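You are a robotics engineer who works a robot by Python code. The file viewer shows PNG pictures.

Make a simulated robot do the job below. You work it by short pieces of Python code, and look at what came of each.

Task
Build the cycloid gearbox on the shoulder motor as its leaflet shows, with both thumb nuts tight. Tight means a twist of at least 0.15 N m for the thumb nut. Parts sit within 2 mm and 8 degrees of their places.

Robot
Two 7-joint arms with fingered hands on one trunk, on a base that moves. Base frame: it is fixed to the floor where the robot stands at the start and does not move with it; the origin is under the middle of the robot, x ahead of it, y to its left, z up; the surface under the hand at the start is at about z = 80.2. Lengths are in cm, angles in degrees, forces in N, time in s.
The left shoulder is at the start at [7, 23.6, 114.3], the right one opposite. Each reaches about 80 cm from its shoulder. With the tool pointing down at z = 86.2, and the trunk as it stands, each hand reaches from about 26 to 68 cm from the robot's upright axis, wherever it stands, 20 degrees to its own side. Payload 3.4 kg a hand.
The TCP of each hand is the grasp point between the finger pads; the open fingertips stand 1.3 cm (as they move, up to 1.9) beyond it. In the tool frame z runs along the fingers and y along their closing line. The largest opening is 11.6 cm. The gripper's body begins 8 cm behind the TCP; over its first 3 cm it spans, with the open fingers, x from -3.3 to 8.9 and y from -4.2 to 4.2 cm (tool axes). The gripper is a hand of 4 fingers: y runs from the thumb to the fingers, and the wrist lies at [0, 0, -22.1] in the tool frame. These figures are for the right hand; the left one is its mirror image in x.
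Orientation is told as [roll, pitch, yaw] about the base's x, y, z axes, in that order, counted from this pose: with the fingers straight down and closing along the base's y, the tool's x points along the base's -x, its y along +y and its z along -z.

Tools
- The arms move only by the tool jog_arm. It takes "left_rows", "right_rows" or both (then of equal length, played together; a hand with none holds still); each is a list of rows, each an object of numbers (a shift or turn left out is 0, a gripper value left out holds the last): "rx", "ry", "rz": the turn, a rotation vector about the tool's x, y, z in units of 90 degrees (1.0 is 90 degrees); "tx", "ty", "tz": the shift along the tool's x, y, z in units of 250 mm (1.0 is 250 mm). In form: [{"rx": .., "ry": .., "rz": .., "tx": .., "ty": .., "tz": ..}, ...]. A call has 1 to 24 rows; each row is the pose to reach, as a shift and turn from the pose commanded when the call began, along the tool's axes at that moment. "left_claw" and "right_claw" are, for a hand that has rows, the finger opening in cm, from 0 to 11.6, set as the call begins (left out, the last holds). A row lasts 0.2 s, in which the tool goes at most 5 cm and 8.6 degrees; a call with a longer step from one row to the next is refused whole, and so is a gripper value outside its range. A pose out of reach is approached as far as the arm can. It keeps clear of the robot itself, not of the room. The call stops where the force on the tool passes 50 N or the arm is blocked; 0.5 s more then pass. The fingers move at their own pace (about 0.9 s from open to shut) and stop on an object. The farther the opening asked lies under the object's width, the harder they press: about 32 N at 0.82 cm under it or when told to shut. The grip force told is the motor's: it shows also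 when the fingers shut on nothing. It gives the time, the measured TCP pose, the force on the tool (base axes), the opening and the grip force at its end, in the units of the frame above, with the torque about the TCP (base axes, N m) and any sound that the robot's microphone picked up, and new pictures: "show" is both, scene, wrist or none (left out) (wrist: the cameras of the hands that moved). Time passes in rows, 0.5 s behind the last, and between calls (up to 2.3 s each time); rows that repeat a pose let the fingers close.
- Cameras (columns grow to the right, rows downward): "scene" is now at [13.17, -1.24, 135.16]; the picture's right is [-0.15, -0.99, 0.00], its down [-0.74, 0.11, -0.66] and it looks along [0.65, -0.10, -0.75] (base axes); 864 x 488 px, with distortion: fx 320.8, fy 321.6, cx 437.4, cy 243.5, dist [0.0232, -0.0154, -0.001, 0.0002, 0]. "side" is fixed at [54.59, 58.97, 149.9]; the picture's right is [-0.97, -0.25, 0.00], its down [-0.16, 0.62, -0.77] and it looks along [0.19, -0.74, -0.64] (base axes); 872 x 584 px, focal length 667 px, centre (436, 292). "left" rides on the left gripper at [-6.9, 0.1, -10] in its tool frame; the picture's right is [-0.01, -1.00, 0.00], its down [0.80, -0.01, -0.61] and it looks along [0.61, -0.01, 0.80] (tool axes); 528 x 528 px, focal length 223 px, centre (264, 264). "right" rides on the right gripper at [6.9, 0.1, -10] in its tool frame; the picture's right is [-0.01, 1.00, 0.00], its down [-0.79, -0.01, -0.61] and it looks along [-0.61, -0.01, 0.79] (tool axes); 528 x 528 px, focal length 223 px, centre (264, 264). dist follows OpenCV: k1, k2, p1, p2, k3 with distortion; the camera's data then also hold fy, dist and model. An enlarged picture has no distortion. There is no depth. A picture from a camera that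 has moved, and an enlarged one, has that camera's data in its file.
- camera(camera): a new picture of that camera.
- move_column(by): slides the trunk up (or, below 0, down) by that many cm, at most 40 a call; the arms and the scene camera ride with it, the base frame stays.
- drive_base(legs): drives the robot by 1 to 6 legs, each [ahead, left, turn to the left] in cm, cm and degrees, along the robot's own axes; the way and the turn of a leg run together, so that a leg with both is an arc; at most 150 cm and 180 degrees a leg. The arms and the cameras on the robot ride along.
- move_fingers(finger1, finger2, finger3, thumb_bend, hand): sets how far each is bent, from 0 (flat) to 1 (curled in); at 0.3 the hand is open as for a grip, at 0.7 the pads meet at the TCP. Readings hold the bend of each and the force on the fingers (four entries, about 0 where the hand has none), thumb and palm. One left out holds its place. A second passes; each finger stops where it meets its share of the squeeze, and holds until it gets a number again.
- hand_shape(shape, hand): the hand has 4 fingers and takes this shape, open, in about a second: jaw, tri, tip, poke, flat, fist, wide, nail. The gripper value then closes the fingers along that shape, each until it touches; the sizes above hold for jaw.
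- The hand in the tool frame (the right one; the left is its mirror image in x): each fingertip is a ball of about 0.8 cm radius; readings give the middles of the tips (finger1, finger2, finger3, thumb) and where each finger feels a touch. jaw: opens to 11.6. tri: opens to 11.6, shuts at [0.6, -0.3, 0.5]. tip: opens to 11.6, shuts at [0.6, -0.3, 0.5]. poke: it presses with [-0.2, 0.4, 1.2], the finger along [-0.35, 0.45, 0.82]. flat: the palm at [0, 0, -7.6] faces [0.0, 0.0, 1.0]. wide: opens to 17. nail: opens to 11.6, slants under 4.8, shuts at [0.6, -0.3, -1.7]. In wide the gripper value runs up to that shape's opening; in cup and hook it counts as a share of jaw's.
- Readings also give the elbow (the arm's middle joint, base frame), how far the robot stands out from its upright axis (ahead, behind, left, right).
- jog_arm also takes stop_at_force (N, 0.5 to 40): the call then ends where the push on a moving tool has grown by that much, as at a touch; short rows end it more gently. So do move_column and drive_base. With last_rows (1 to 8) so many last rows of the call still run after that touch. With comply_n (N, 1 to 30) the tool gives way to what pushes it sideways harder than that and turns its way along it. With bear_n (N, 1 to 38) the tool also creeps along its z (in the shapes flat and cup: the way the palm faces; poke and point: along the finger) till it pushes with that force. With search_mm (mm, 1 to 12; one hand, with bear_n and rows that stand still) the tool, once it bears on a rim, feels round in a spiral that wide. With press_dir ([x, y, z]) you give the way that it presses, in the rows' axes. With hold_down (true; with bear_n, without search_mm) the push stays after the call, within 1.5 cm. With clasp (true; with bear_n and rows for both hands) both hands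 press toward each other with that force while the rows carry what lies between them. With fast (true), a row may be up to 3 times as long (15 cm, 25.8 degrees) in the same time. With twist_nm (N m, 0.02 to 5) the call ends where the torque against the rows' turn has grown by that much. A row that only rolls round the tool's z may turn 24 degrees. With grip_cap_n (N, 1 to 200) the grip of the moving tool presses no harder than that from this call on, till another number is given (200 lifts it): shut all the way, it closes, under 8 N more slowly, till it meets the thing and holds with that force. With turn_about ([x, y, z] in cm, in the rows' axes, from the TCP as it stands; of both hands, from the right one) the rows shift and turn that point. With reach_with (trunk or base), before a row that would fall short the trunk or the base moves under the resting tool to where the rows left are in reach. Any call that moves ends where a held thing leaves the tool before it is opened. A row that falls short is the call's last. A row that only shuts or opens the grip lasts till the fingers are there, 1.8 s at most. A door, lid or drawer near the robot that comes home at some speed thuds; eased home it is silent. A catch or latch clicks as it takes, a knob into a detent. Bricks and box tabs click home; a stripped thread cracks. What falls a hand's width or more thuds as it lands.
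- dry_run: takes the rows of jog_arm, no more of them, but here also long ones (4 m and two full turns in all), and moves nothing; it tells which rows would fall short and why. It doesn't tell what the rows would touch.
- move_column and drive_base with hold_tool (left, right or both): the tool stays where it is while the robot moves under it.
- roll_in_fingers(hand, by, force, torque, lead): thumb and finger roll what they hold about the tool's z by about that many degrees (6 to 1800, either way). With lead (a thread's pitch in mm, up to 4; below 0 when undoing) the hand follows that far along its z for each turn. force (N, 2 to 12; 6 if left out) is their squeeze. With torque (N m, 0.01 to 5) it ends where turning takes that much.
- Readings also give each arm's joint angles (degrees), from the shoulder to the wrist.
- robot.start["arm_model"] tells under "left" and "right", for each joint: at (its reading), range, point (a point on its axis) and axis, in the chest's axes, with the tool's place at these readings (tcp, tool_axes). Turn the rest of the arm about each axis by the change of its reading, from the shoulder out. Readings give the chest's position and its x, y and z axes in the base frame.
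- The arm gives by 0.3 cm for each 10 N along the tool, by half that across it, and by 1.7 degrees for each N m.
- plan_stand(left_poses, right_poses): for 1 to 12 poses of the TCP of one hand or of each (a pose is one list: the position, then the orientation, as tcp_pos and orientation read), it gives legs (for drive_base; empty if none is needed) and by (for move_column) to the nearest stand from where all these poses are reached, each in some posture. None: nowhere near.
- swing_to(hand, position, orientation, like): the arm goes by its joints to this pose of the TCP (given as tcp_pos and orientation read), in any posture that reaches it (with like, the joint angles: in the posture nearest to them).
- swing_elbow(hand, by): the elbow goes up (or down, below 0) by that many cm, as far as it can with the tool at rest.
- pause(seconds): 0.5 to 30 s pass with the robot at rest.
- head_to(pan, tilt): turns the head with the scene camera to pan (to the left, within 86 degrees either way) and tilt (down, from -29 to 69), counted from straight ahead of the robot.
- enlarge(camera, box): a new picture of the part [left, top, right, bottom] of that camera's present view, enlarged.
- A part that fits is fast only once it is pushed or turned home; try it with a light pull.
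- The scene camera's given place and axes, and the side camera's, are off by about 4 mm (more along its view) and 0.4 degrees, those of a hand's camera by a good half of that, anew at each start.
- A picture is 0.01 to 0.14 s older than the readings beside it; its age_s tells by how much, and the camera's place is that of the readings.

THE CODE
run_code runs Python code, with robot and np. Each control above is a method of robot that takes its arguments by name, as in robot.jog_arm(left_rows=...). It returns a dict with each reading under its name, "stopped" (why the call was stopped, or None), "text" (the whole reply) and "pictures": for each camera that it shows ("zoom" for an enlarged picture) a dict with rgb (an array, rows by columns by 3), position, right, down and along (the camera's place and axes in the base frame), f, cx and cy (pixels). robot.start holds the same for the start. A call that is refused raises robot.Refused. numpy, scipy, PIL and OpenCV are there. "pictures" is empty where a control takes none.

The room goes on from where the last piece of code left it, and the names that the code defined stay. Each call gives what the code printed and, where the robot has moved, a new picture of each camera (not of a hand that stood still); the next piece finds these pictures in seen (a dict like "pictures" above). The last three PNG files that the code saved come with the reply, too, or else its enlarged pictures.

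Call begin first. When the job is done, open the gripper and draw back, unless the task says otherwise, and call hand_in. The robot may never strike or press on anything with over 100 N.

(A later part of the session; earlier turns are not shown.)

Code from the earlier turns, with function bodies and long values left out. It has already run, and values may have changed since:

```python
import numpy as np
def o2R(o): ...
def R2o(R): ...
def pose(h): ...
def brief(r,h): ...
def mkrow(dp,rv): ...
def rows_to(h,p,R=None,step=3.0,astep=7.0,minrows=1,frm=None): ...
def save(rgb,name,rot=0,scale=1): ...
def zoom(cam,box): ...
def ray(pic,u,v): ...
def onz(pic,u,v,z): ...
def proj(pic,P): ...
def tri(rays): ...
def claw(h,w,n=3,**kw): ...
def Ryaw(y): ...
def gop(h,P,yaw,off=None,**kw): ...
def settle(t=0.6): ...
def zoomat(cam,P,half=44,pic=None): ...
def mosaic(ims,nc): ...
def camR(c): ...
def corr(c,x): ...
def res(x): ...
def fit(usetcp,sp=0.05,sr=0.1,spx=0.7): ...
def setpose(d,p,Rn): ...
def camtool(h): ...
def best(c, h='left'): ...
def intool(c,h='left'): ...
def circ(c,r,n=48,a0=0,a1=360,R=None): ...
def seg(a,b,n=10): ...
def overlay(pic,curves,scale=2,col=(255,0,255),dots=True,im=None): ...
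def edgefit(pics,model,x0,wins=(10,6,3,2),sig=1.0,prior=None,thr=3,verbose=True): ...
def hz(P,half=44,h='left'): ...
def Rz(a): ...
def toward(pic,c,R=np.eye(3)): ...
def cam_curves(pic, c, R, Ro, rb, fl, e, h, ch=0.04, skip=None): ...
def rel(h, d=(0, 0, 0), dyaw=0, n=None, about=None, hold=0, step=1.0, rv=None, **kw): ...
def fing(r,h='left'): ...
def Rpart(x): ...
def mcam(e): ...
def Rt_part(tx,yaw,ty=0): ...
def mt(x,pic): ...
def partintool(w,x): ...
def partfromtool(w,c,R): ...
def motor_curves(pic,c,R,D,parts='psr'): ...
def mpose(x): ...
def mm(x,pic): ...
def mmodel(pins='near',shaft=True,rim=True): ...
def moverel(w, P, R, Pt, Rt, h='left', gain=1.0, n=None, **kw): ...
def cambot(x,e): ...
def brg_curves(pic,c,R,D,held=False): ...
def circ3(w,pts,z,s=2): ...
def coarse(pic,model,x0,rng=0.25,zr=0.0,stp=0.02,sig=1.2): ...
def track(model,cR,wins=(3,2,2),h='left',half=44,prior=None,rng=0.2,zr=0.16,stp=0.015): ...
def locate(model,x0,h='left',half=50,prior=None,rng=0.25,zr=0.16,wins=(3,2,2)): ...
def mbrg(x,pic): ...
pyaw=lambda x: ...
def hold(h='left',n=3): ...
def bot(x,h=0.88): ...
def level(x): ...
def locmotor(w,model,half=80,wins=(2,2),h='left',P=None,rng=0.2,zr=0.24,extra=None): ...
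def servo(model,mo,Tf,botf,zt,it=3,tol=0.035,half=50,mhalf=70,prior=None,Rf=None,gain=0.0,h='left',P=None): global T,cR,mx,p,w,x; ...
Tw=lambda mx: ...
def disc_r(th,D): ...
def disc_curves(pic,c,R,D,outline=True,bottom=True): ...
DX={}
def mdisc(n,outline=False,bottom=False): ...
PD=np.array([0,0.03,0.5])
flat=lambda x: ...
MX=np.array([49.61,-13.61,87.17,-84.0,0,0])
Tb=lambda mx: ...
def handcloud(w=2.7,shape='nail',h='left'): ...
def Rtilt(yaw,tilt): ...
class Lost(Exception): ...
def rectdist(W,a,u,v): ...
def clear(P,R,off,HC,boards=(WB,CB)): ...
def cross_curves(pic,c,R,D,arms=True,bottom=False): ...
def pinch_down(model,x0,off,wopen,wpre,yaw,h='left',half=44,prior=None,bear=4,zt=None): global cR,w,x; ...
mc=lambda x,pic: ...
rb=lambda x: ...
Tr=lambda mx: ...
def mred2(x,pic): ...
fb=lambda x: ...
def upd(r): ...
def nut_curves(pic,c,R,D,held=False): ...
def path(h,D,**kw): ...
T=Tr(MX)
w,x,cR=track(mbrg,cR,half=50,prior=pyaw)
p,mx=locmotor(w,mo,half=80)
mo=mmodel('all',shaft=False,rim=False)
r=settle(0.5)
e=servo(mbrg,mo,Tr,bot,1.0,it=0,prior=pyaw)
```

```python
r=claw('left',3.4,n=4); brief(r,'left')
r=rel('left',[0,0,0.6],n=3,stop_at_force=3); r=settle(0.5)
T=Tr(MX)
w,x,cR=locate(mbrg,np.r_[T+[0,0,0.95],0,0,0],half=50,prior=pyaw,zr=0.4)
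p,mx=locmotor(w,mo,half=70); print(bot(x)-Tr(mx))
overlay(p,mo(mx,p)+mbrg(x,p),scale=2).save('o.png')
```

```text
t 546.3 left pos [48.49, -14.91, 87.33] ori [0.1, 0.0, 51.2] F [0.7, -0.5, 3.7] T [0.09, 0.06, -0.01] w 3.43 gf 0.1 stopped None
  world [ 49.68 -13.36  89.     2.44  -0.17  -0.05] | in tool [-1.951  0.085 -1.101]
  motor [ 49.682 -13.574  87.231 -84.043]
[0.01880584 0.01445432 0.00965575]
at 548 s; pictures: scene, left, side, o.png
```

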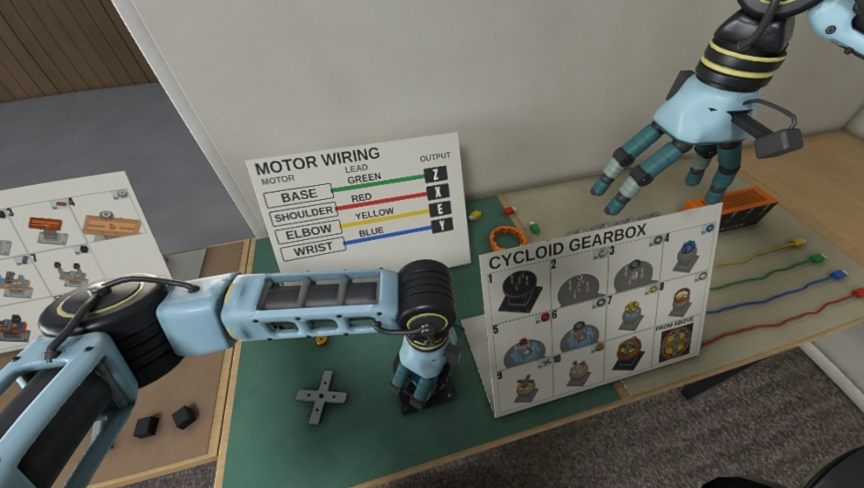

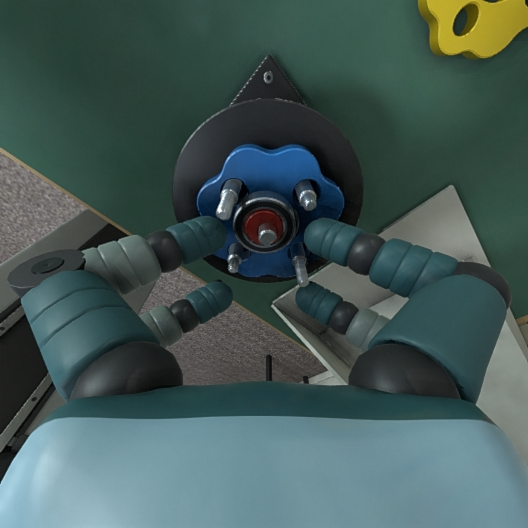

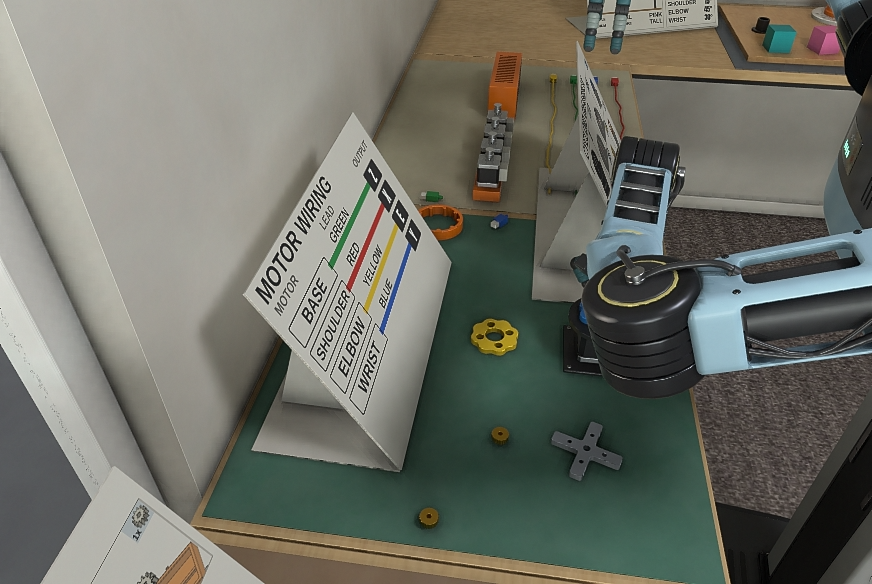

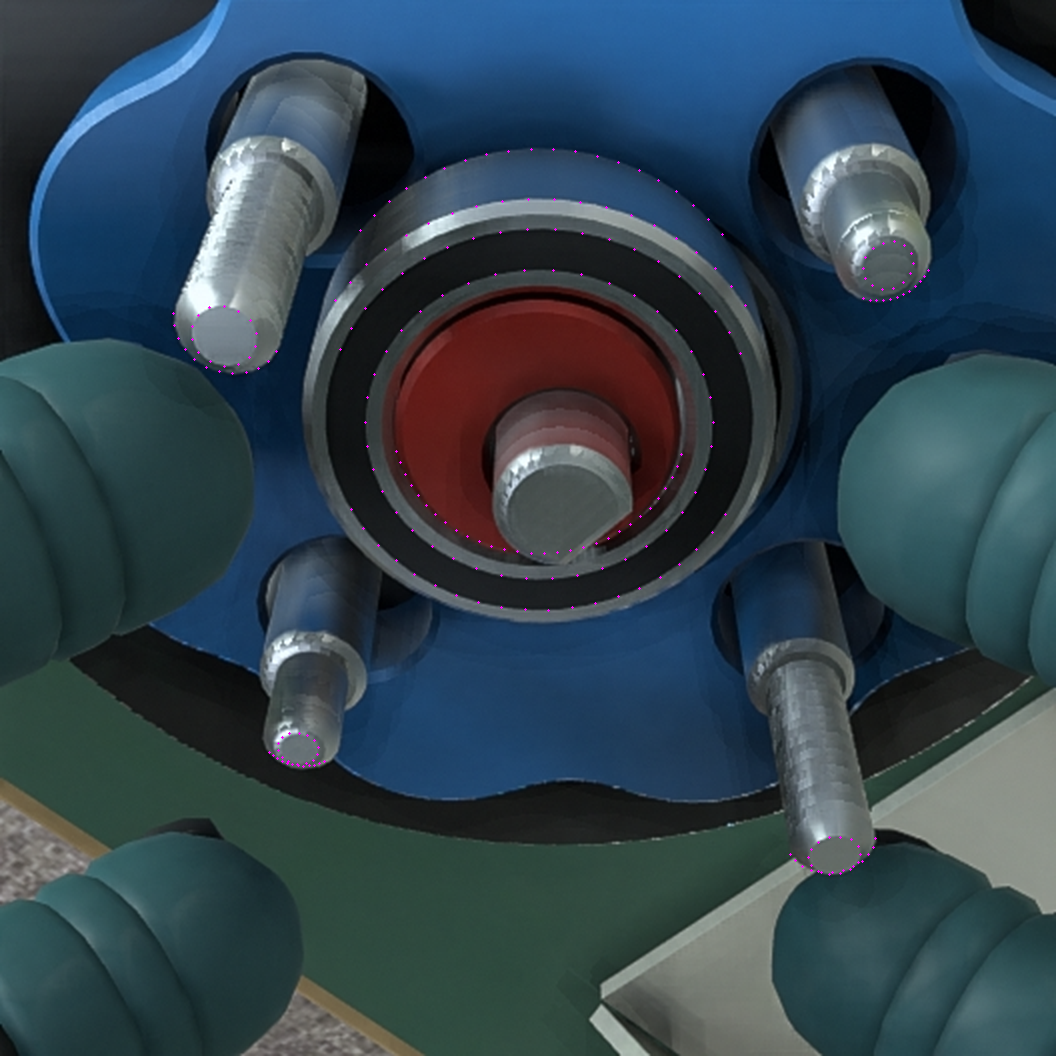

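```python
r=rel('left',[0,0,4.5],n=4,stop_at_force=4); brief(r,'left')
HC=handcloud(7.2,'tip')
for yw in (-64.7,-19.7,25.3,70.3): print(yw,[c[0] for c in clear(DX['yellow'][:3],Ryaw(yw),PD,HC)],[c[0] for c in clear(MX[:3]+[0,0,1.76],Ryaw(yw-19.3),PD,HC)])
r=gop('left',[57,-11,95],25.3,off=[0,0,0],step=2.5)
r=upd(robot.hand_shape(shape='tip',hand='left')); r=claw('left',7.2,n=3,grip_cap_n=6)
Y=DX['yellow']
r=gop('left',Y[:3]+[0,0,8],25.3,off=PD,step=2.5)
r=gop('left',Y[:3]+[0,0,2.2],25.3,off=PD,step=2,stop_at_force=4); r=settle()
my=mdisc('yellow')
w,x,cR=locate(my,Y,half=80,prior=flat,rng=0.35)
overlay(w,mdisc('yellow',True,True)(x,w),scale=2).save('o.png')
```

```text
t 550.5 left pos [48.37, -14.9, 92.45] ori [0.0, 0.1, 51.2] F [0.5, 0.4, -0.4] T [-0.02, -0.04, 0.0] w 3.36 gf 0.0 stopped None
-64.7 [np.float64(3.33), np.float64(8.85)] [np.float64(20.47), np.float64(1.65)]
-19.7 [np.float64(4.55), np.float64(8.84)] [np.float64(20.45), np.float64(4.29)]
25.3 [np.float64(4.83), np.float64(8.86)] [np.float64(21.81), np.float64(3.77)]
70.3 [np.float64(3.28), np.float64(8.88)] [np.float64(20.37), np.float64(5.79)]
t 551.9 left pos [57.12, -10.89, 94.99] ori [0.1, 0.1, 25.1] F [-0.1, 0.2, 0.2] T [-0.01, -0.01, 0.0] w 3.36 gf 0.0 stopped None
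t 555.7 left pos [64.53, -12.63, 89.65] ori [0.2, 0.2, 25.2] F [-0.2, 0.0, 0.1] T [-0.01, -0.04, 0.02] w 7.0 gf 0.0 stopped None
t 558.5 left pos [64.57, -12.9, 83.76] ori [-0.4, -0.1, 25.7] F [0.6, -0.3, 0.0] T [0.02, -0.01, 0.0] w 7.0 gf 0.1 stopped None
  world [ 64.52 -12.71  81.02  25.26  -0.02   0.23] | in tool [-0.052  0.225  2.714]
at 559 s; pictures: scene, left, side, o.png
```

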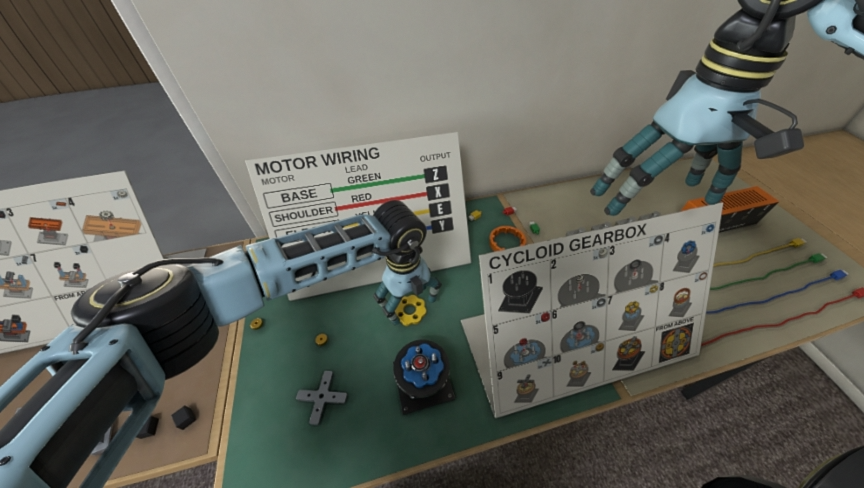

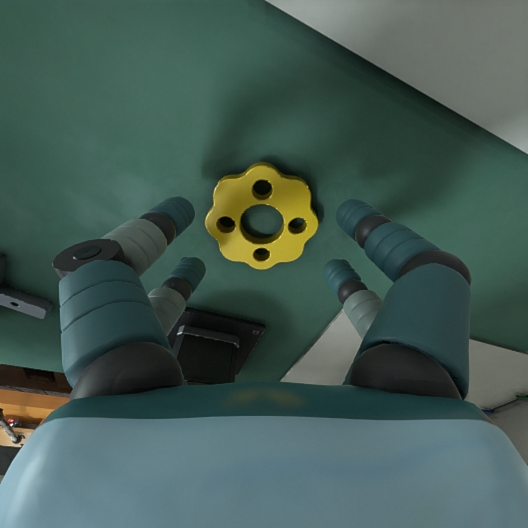

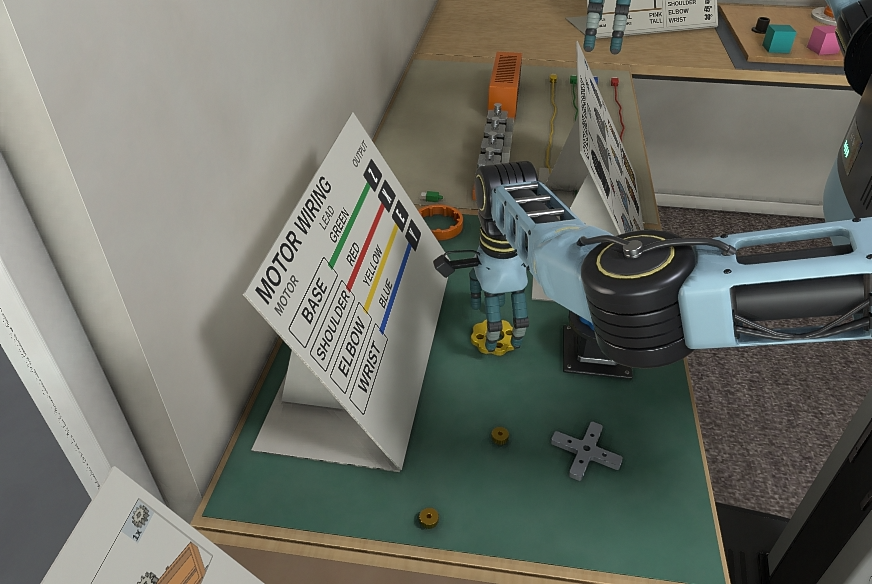

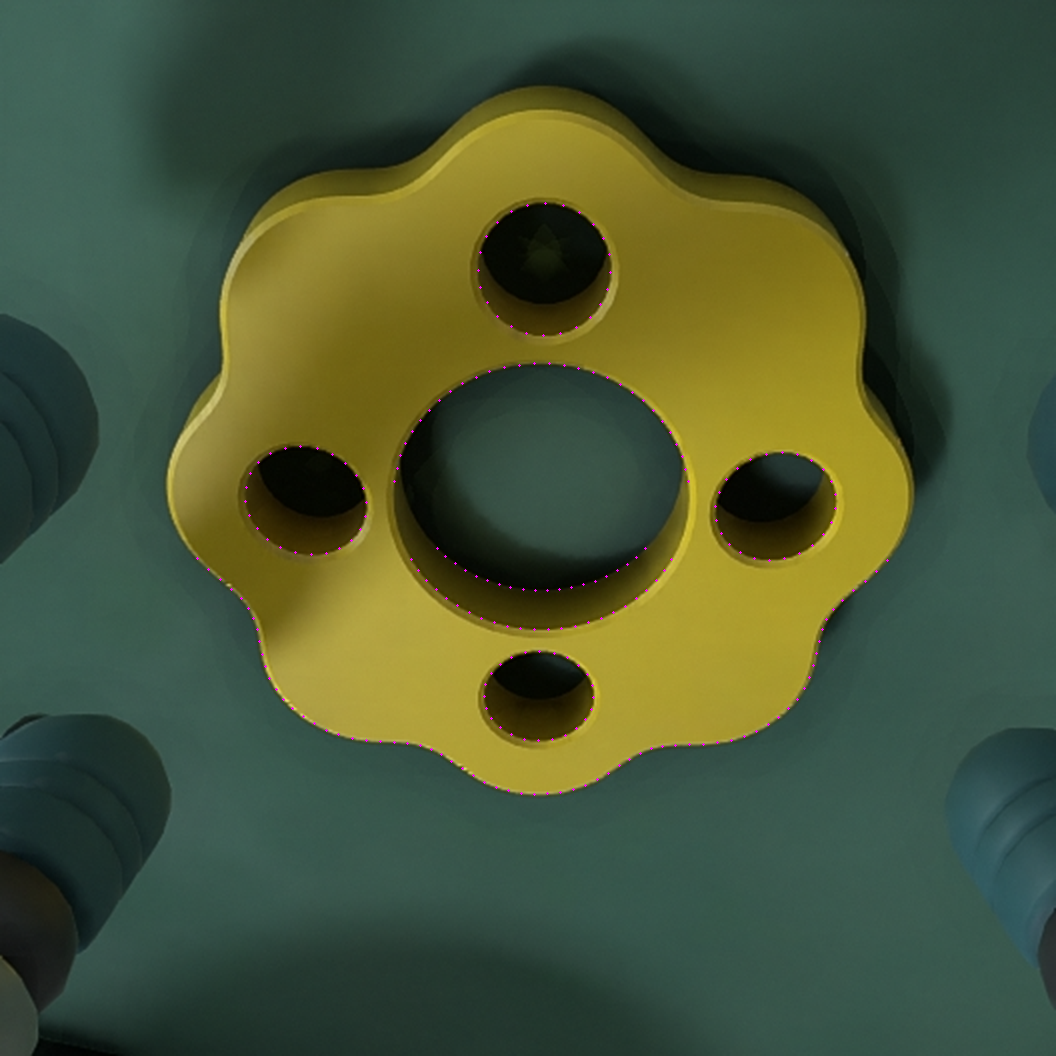

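```python
w,x,cR=pinch_down(my,np.r_[x[:2],81.08,x[3],0,0],PD,7.2,6.5,25.3,half=80,prior=flat,bear=3)
overlay(w,my(x,w),scale=1).save('o.png')
```

```text
t 561.2 left pos [64.5, -12.65, 82.96] ori [0.0, -0.2, 25.2] F [-0.6, 0.3, 0.1] T [-0.03, -0.03, -0.02] w 7.0 gf 0.1 stopped None
  world [ 64.49 -12.65  80.99  25.33  -0.11   0.19] | in tool [-0.005  0.065  1.915]
  world [ 64.46 -12.63  81.01  25.28  -0.08   0.1 ] | in tool [0.119 0.053 0.917]
t 568.3 left pos [64.5, -12.56, 81.51] ori [0.1, -0.2, 25.2] F [0.1, -0.6, 2.1] T [-0.02, 0.06, 0.02] w 6.47 gf 0.1 stopped None
 w 6.47 gf 0.1 ff [0.1, 1.2, 0.9, 0.0, 0.0, 0.0] tips [[-1.86, 4.08, 0.52], [1.94, 3.97, 0.46], [1.92, -4.13, 0.57], [-1.89, -3.99, 0.43]] touch [None, [1.99, 4.38, 1.32], [1.99, -4.45, 1.31], None]
  world [ 64.52 -12.67  81.07  25.29  -0.09   0.14] | in tool [-0.007 -0.036  0.435]
at 568 s; pictures: scene, left, side, o.png
```

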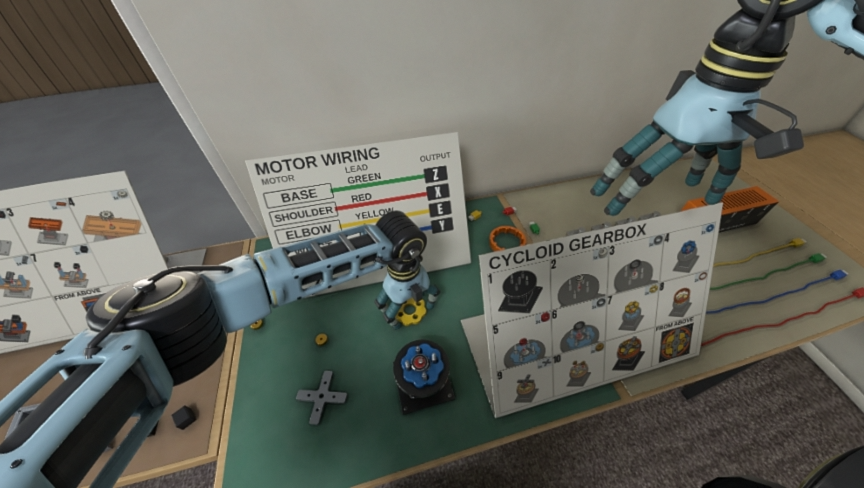

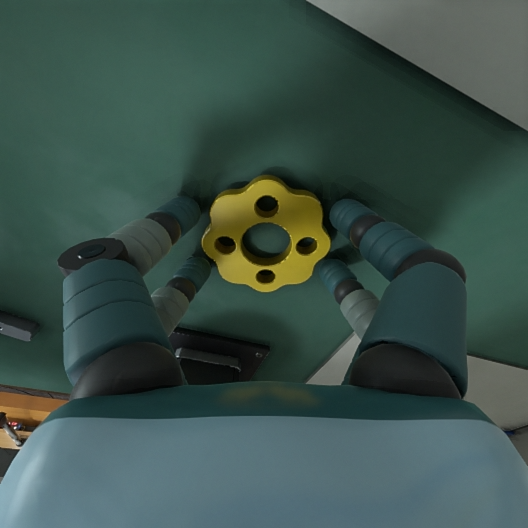

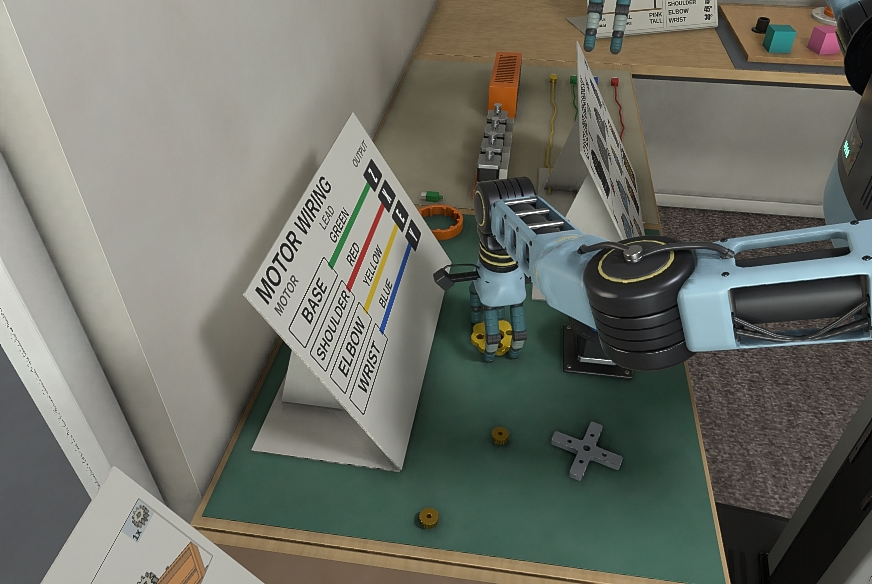

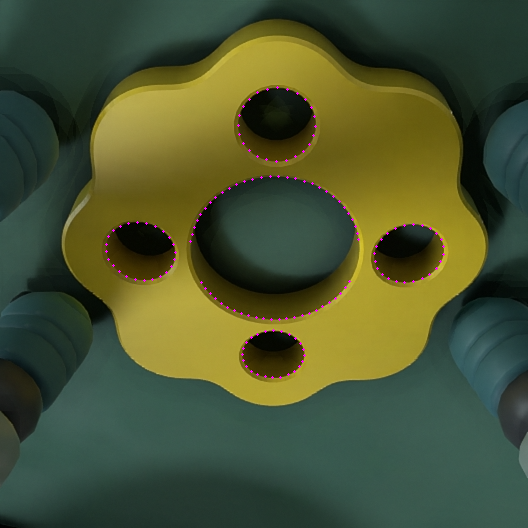

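```python
r=claw('left',0,n=8,grip_cap_n=6,bear_n=3); brief(r,'left'); fing(r)
w,x,cR=track(my,cR,half=80)
r=rel('left',[0,0,0.8],n=3); brief(r,'left'); fing(r)
w,x,cR=track(my,cR,half=80)
r=settle(2.0); fing(r)
w,x,cR=track(my,cR,half=80)
overlay(w,my(x,w),scale=1).save('o.png')
```

```text
t 570.4 left pos [64.49, -12.53, 81.54] ori [0.2, 0.0, 25.3] F [0.6, -0.2, 3.0] T [0.02, 0.08, 0.04] w 5.17 gf 6.6 stopped None
 w 5.17 gf 6.6 ff [5.4, 6.6, 5.6, 0.1, 5.6, 0.1] tips [[-1.86, 3.53, 0.46], [1.9, 3.49, 0.51], [1.83, -3.39, 0.46], [-1.95, -3.26, 0.36]] touch [[-1.85, 2.98, 0.41], [1.86, 3.12, 0.63], [1.91, -3.09, 0.57], [-1.81, -2.69, 0.45]]
  world [ 64.38 -12.56  81.15  26.94  -0.17   0.02] | in tool [0.06  0.101 0.456] tilt x,y [-0.1  0.4]
t 571.4 left pos [64.56, -12.56, 82.19] ori [0.1, -0.1, 25.3] F [-0.1, -0.1, -0.5] T [0.0, 0.01, -0.05] w 5.16 gf 6.1 stopped None
 w 5.16 gf 6.1 ff [5.2, 5.2, 4.9, 0.0, 5.7, 0.1] tips [[-1.86, 3.53, 0.46], [1.84, 3.36, 0.43], [1.83, -3.39, 0.46], [-1.95, -3.26, 0.36]] touch [[-1.76, 2.85, 0.51], [1.81, 2.87, 0.46], [1.81, -2.82, 0.52], [-1.76, -2.77, 0.46]]
  world [ 64.43 -12.54  81.71  26.92  -0.26  -0.29] | in tool [0.065 0.097 0.469] tilt x,y [0.  0.5]
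 w 5.16 gf 6.4 ff [5.2, 5.3, 4.9, 0.1, 5.7, 0.0] tips [[-1.86, 3.53, 0.46], [1.84, 3.36, 0.43], [1.83, -3.39, 0.46], [-1.95, -3.26, 0.36]] touch [[-1.78, 2.95, 0.52], [1.85, 2.89, 0.54], [1.83, -2.78, 0.44], [-1.74, -2.65, 0.54]]
  world [ 64.44 -12.52  81.72  26.92  -0.26  -0.28] | in tool [0.065 0.097 0.469] tilt x,y [0.  0.5]
at 573 s; pictures: scene, left, side, o.png
```

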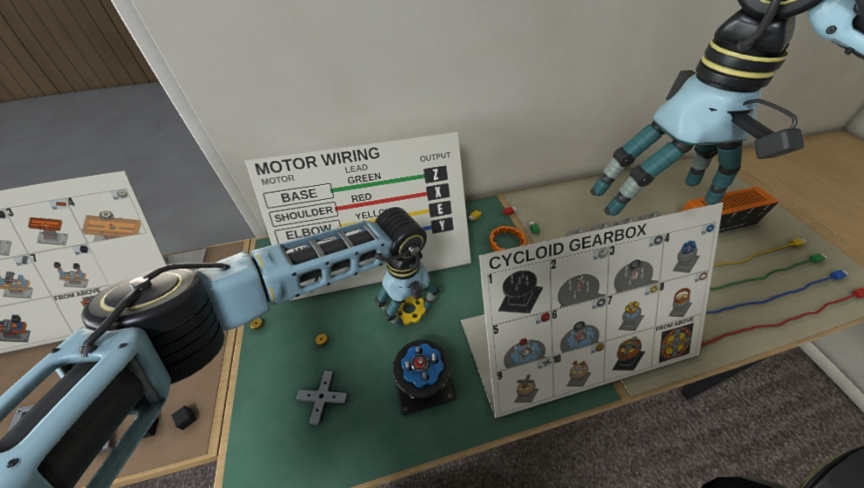

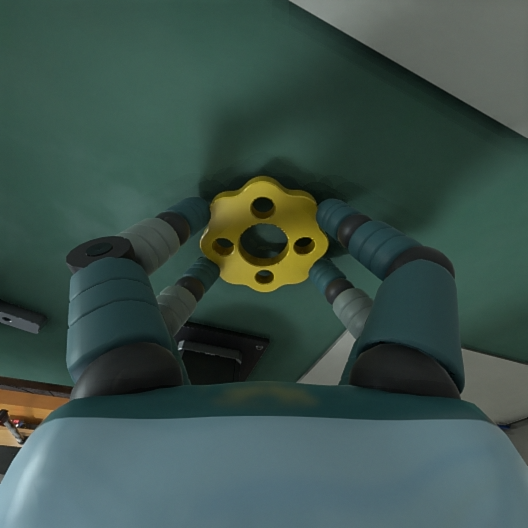

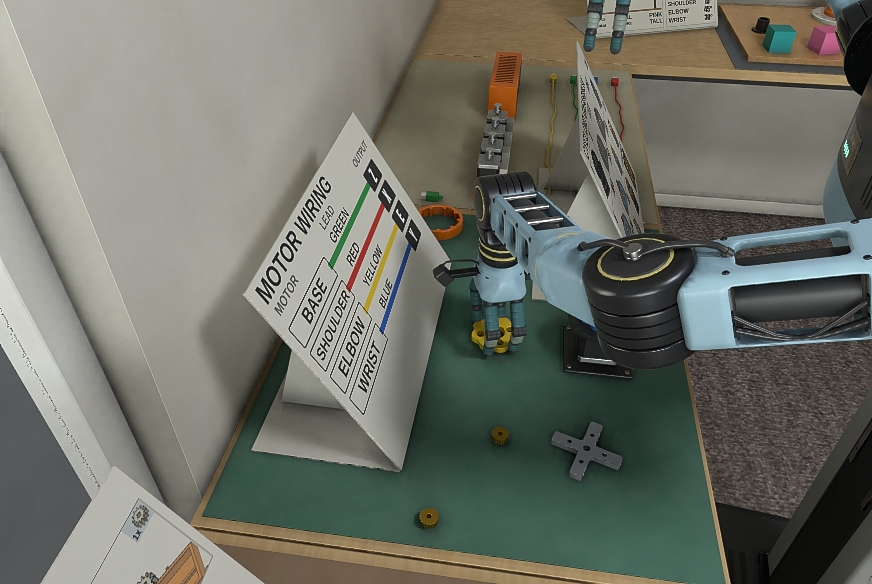

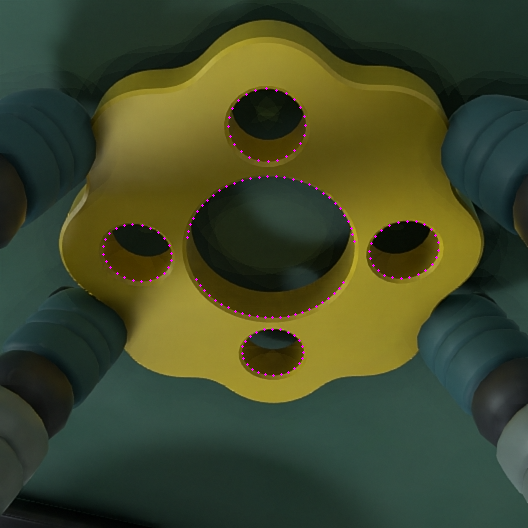

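```python
offY=cR[0].copy()
r=gop('left',[62.5,-12.5,94],20,off=offY,step=2.0,astep=5)
r=gop('left',[MX[0],MX[1],94.2],4.4,off=offY,step=2.0,astep=5); r=settle(0.5); fing(r)
w,x,cR=track(my,cR,half=80)
mo=mmodel('near',shaft=False,rim=True)
p,mx=locmotor(w,mo,half=90)
overlay(p,mo(mx,p)+my(x,p),scale=2).save('o.png')
```

```text
t 575.4 left pos [62.49, -12.65, 94.5] ori [0.0, -0.2, 20.1] F [-0.1, 1.0, -0.5] T [-0.03, -0.01, 0.0] w 5.16 gf 5.8 stopped None
t 577.3 left pos [49.54, -13.54, 94.62] ori [0.2, 0.2, 4.1] F [0.4, -0.1, -0.3] T [-0.02, 0.01, 0.02] w 5.16 gf 6.2 stopped None
 w 5.16 gf 6.3 ff [4.9, 5.3, 4.7, 0.0, 5.5, 0.0] tips [[-1.86, 3.53, 0.46], [1.84, 3.36, 0.43], [1.83, -3.39, 0.46], [-1.95, -3.26, 0.36]] touch [[-1.8, 2.93, 0.55], [1.8, 2.94, 0.51], [1.8, -2.88, 0.45], [-1.81, -2.71, 0.5]]
  world [ 49.53 -13.53  94.21   5.95  -0.47   0.18] | in tool [0.061 0.094 0.473] tilt x,y [0.  0.6]
  motor [ 49.782 -13.462  86.865 -84.142]
at 578 s; pictures: scene, left, side, o.png
```

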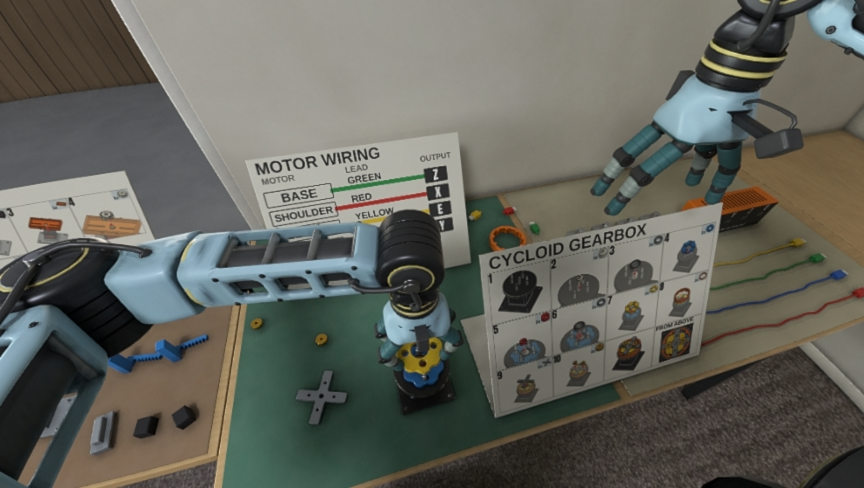

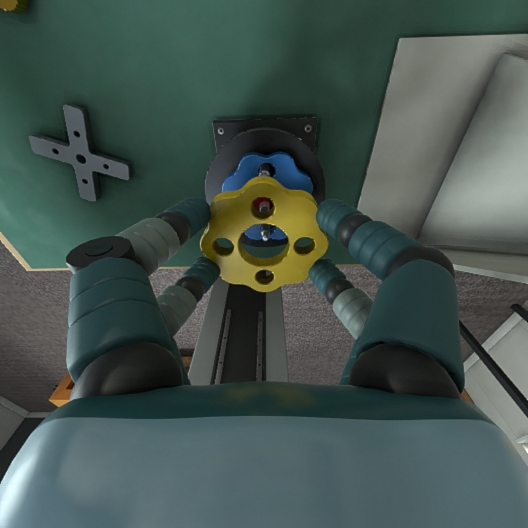

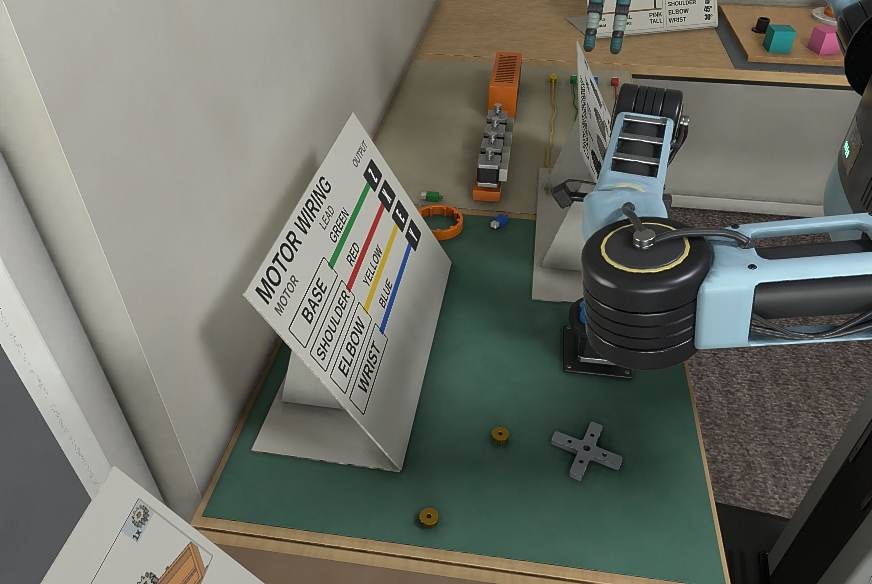

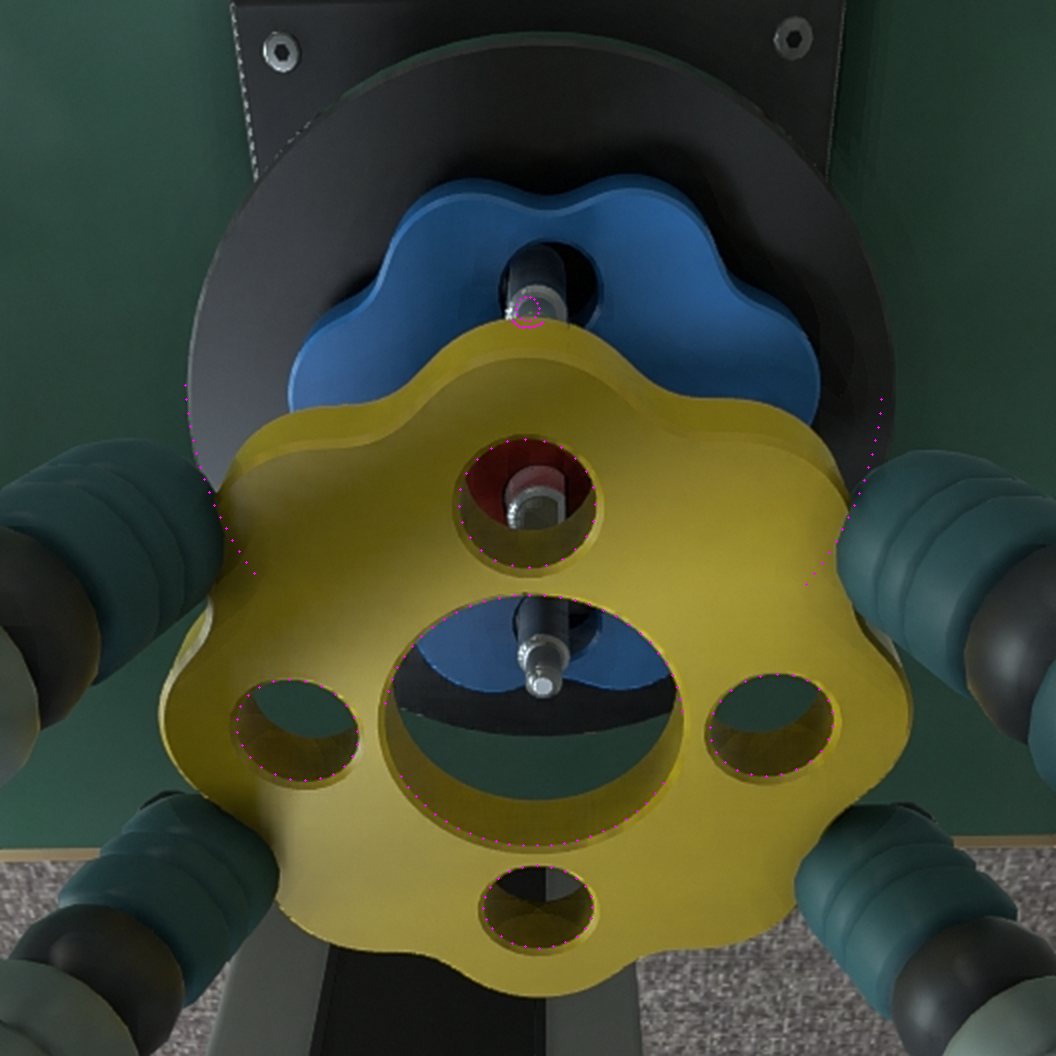

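```python
C=np.array([49.63,-13.55,0])
r=moverel(w,x[:3],Rpart(x),C+[0,0,92.1],Rz(6),stop_at_force=3); r=settle(0.5)
w,x,cR=track(my,cR,half=80)
r=moverel(w,x[:3],Rpart(x),C+[0,0,90.25],Rz(6),gain=0,n=8,stop_at_force=2); brief(r,'left'); r=settle(0.5)
w,x,cR=track(my,cR,half=80)
mo=mmodel([0,2],shaft=True,rim=False)
p,mx=locmotor(w,mo,half=75)
overlay(p,mo(mx,p)+my(x,p),scale=2).save('o.png')
```

```text
world [ 49.54 -13.62  92.27   5.95  -0.34   0.23] | in tool [0.062 0.094 0.474] tilt x,y [0.  0.5]
t 581.8 left pos [49.85, -13.72, 90.66] ori [0.2, 0.3, 4.1] F [0.0, 0.8, -1.2] T [-0.04, -0.01, -0.01] w 5.16 gf 5.7 stopped None
  world [ 49.8  -13.61  90.2    5.95  -0.42   0.15] | in tool [0.066 0.093 0.482] tilt x,y [0.  0.6]
  motor [ 49.59  -13.659  87.245 -83.975]
at 582 s; pictures: scene, left, side, o.png
```

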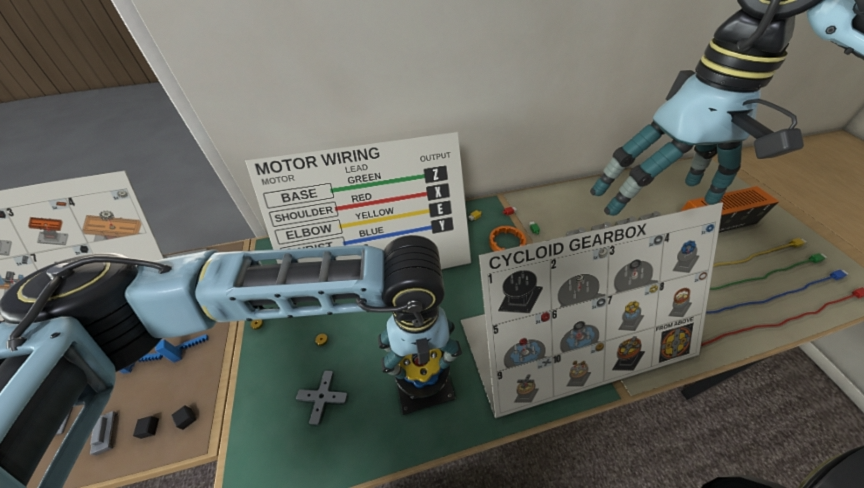

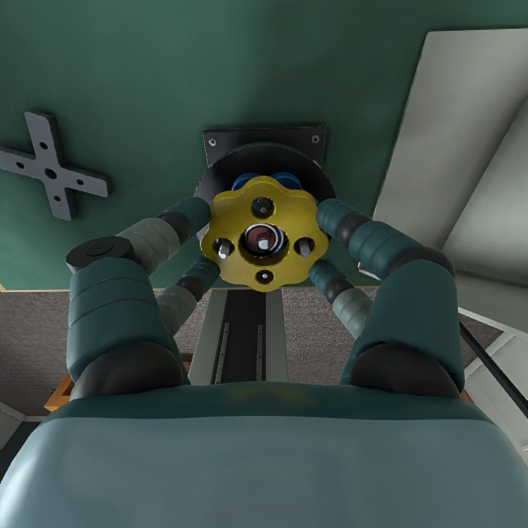

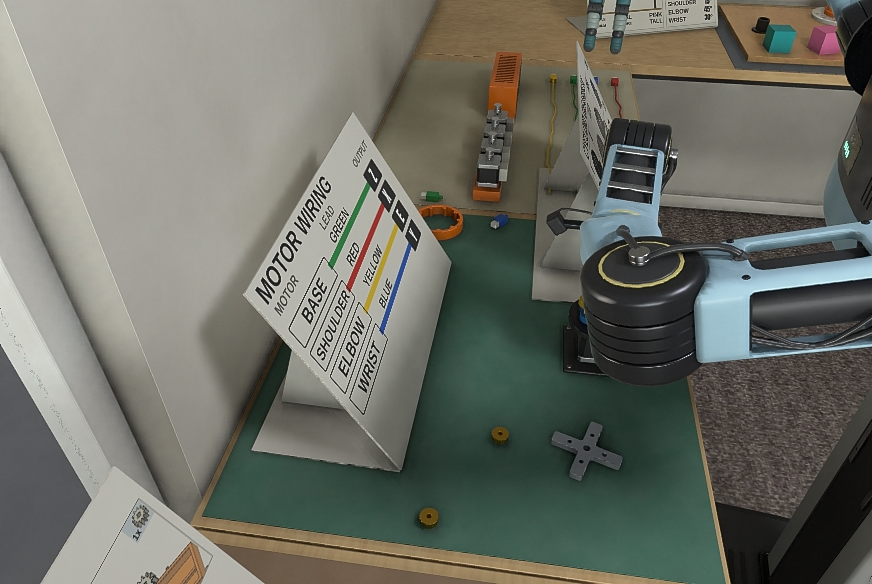

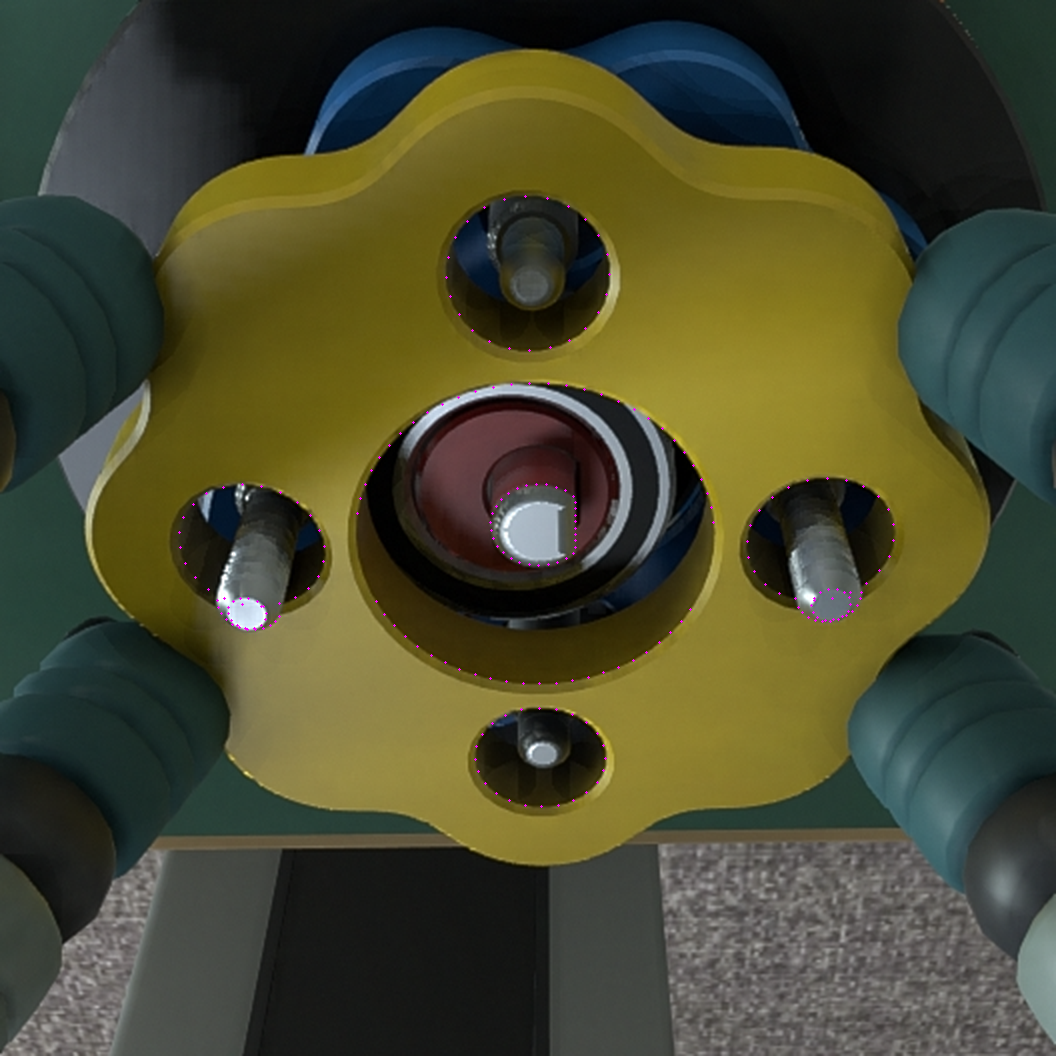

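```python
mo=mmodel('all',shaft=True,rim=False)
RfY=lambda x,mx:(Rpart(x),Rz(mx[3]+90))
e=servo(my,mo,Tr,bot,1.1,it=3,tol=0.035,half=80,mhalf=75,Rf=RfY,gain=0.0)
overlay(p,mo(mx,p)+my(x,p),scale=2).save('o.png')
```

```text
world [ 49.8  -13.61  90.21   5.95  -0.42   0.17] | in tool [0.065 0.093 0.481] tilt x,y [0.  0.6]
  motor [ 49.587 -13.656  87.246 -83.986]
 bottom - target [ 0.233 -0.162  1.2  ]
t 583.1 left pos [49.62, -13.6, 90.56] ori [0.2, 0.2, 4.2] F [-0.5, -0.5, -0.2] T [-0.02, 0.02, -0.04] w 5.16 gf 6.2 stopped None
  world [ 49.57 -13.48  90.05   5.99  -0.45   0.1 ] | in tool [0.062 0.093 0.475] tilt x,y [0.1 0.6]
  motor [ 49.59  -13.701  87.185 -84.006]
 bottom - target [-0.001  0.016  1.102]
at 584 s; pictures: scene, side, o.png
```

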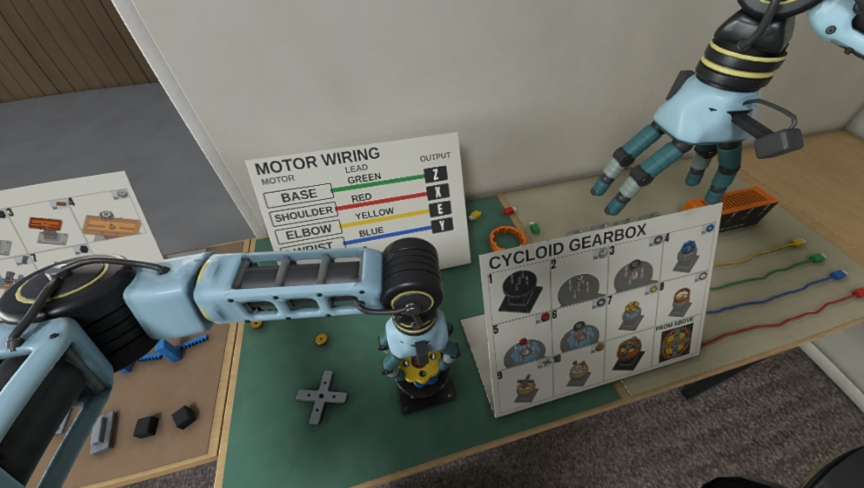

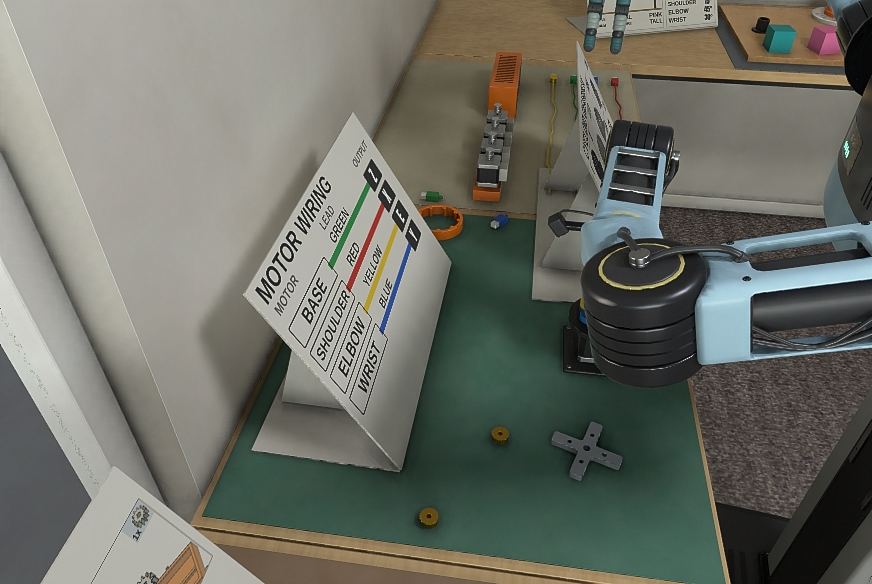

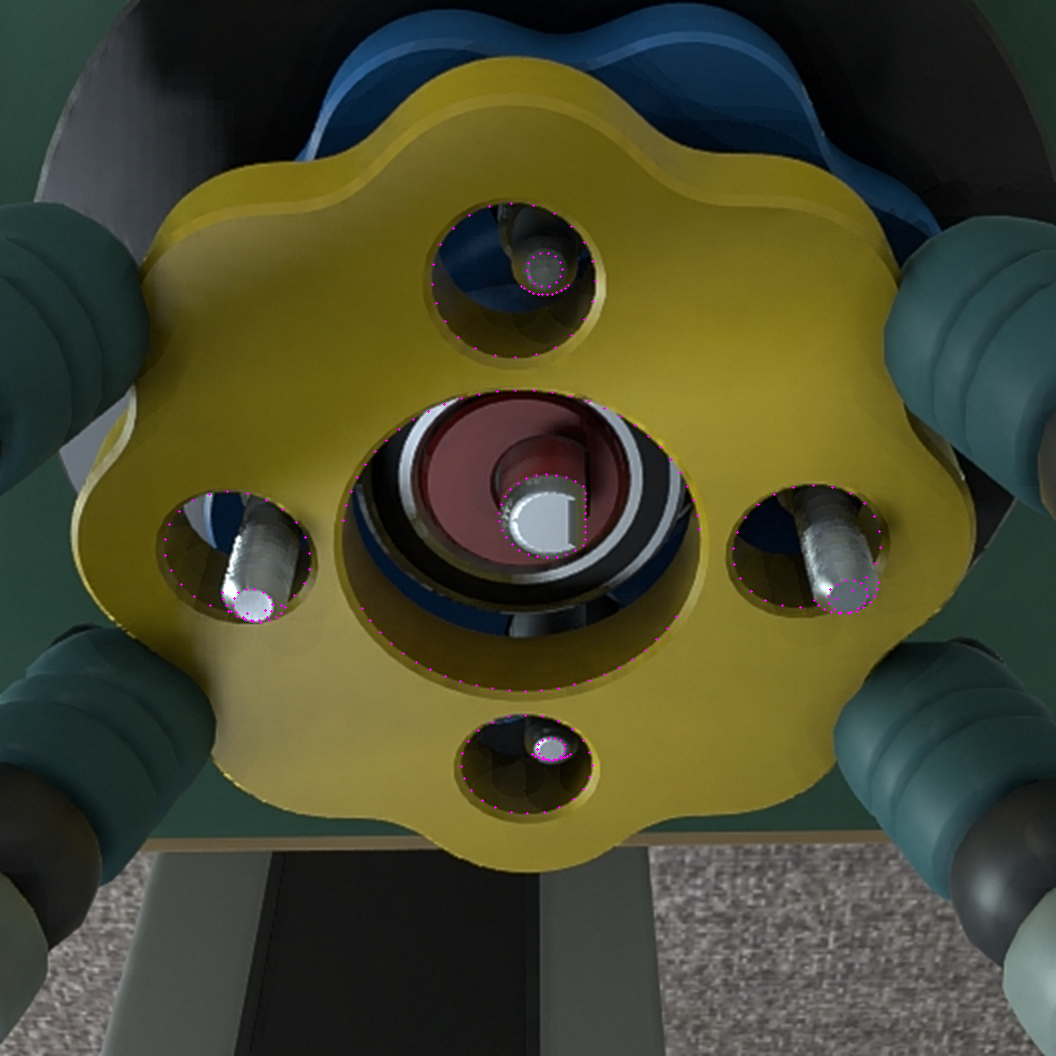

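```python
r=rel('left',[-e[0],-e[1],-0.7],n=7,stop_at_force=2.5); brief(r,'left'); r=settle(0.5)
e=servo(my,mo,Tr,bot,1.1,it=0,half=80,mhalf=75)
if e[2]<0.65:
    r=rel('left',[0,0,-e[2]-0.05],n=5,stop_at_force=2.5); brief(r,'left'); r=settle(0.5)
    e=servo(my,mo,Tr,bot,1.1,it=0,half=80,mhalf=75)
overlay(p,mo(mx,p)+my(x,p),scale=2).save('o.png')
```

```text
t 585.4 left pos [49.57, -13.38, 89.8] ori [0.2, 0.3, 4.1] F [-0.2, -0.9, -0.8] T [0.0, 0.0, 0.0] w 5.16 gf 6.0 stopped None
  world [ 49.52 -13.37  89.28   6.04  -0.36   0.04] | in tool [0.059 0.082 0.473] tilt x,y [0.2 0.5]
  motor [ 49.602 -13.603  87.109 -84.099]
 bottom - target [-0.058  0.03   0.414]
t 587.1 left pos [49.83, -13.45, 89.44] ori [0.2, 0.3, 4.1] F [0.4, -0.5, 1.1] T [0.04, -0.03, -0.04] w 5.2 gf 5.3 stopped None
  world [ 49.64 -13.42  88.94   6.13  -0.16   0.58] | in tool [0.074 0.073 0.49 ] tilt x,y [-0.4  0.3]
  motor [ 49.687 -13.645  87.169 -84.039]
 bottom - target [-0.032  0.027  0.008]
at 588 s; pictures: scene, left, side, o.png
```

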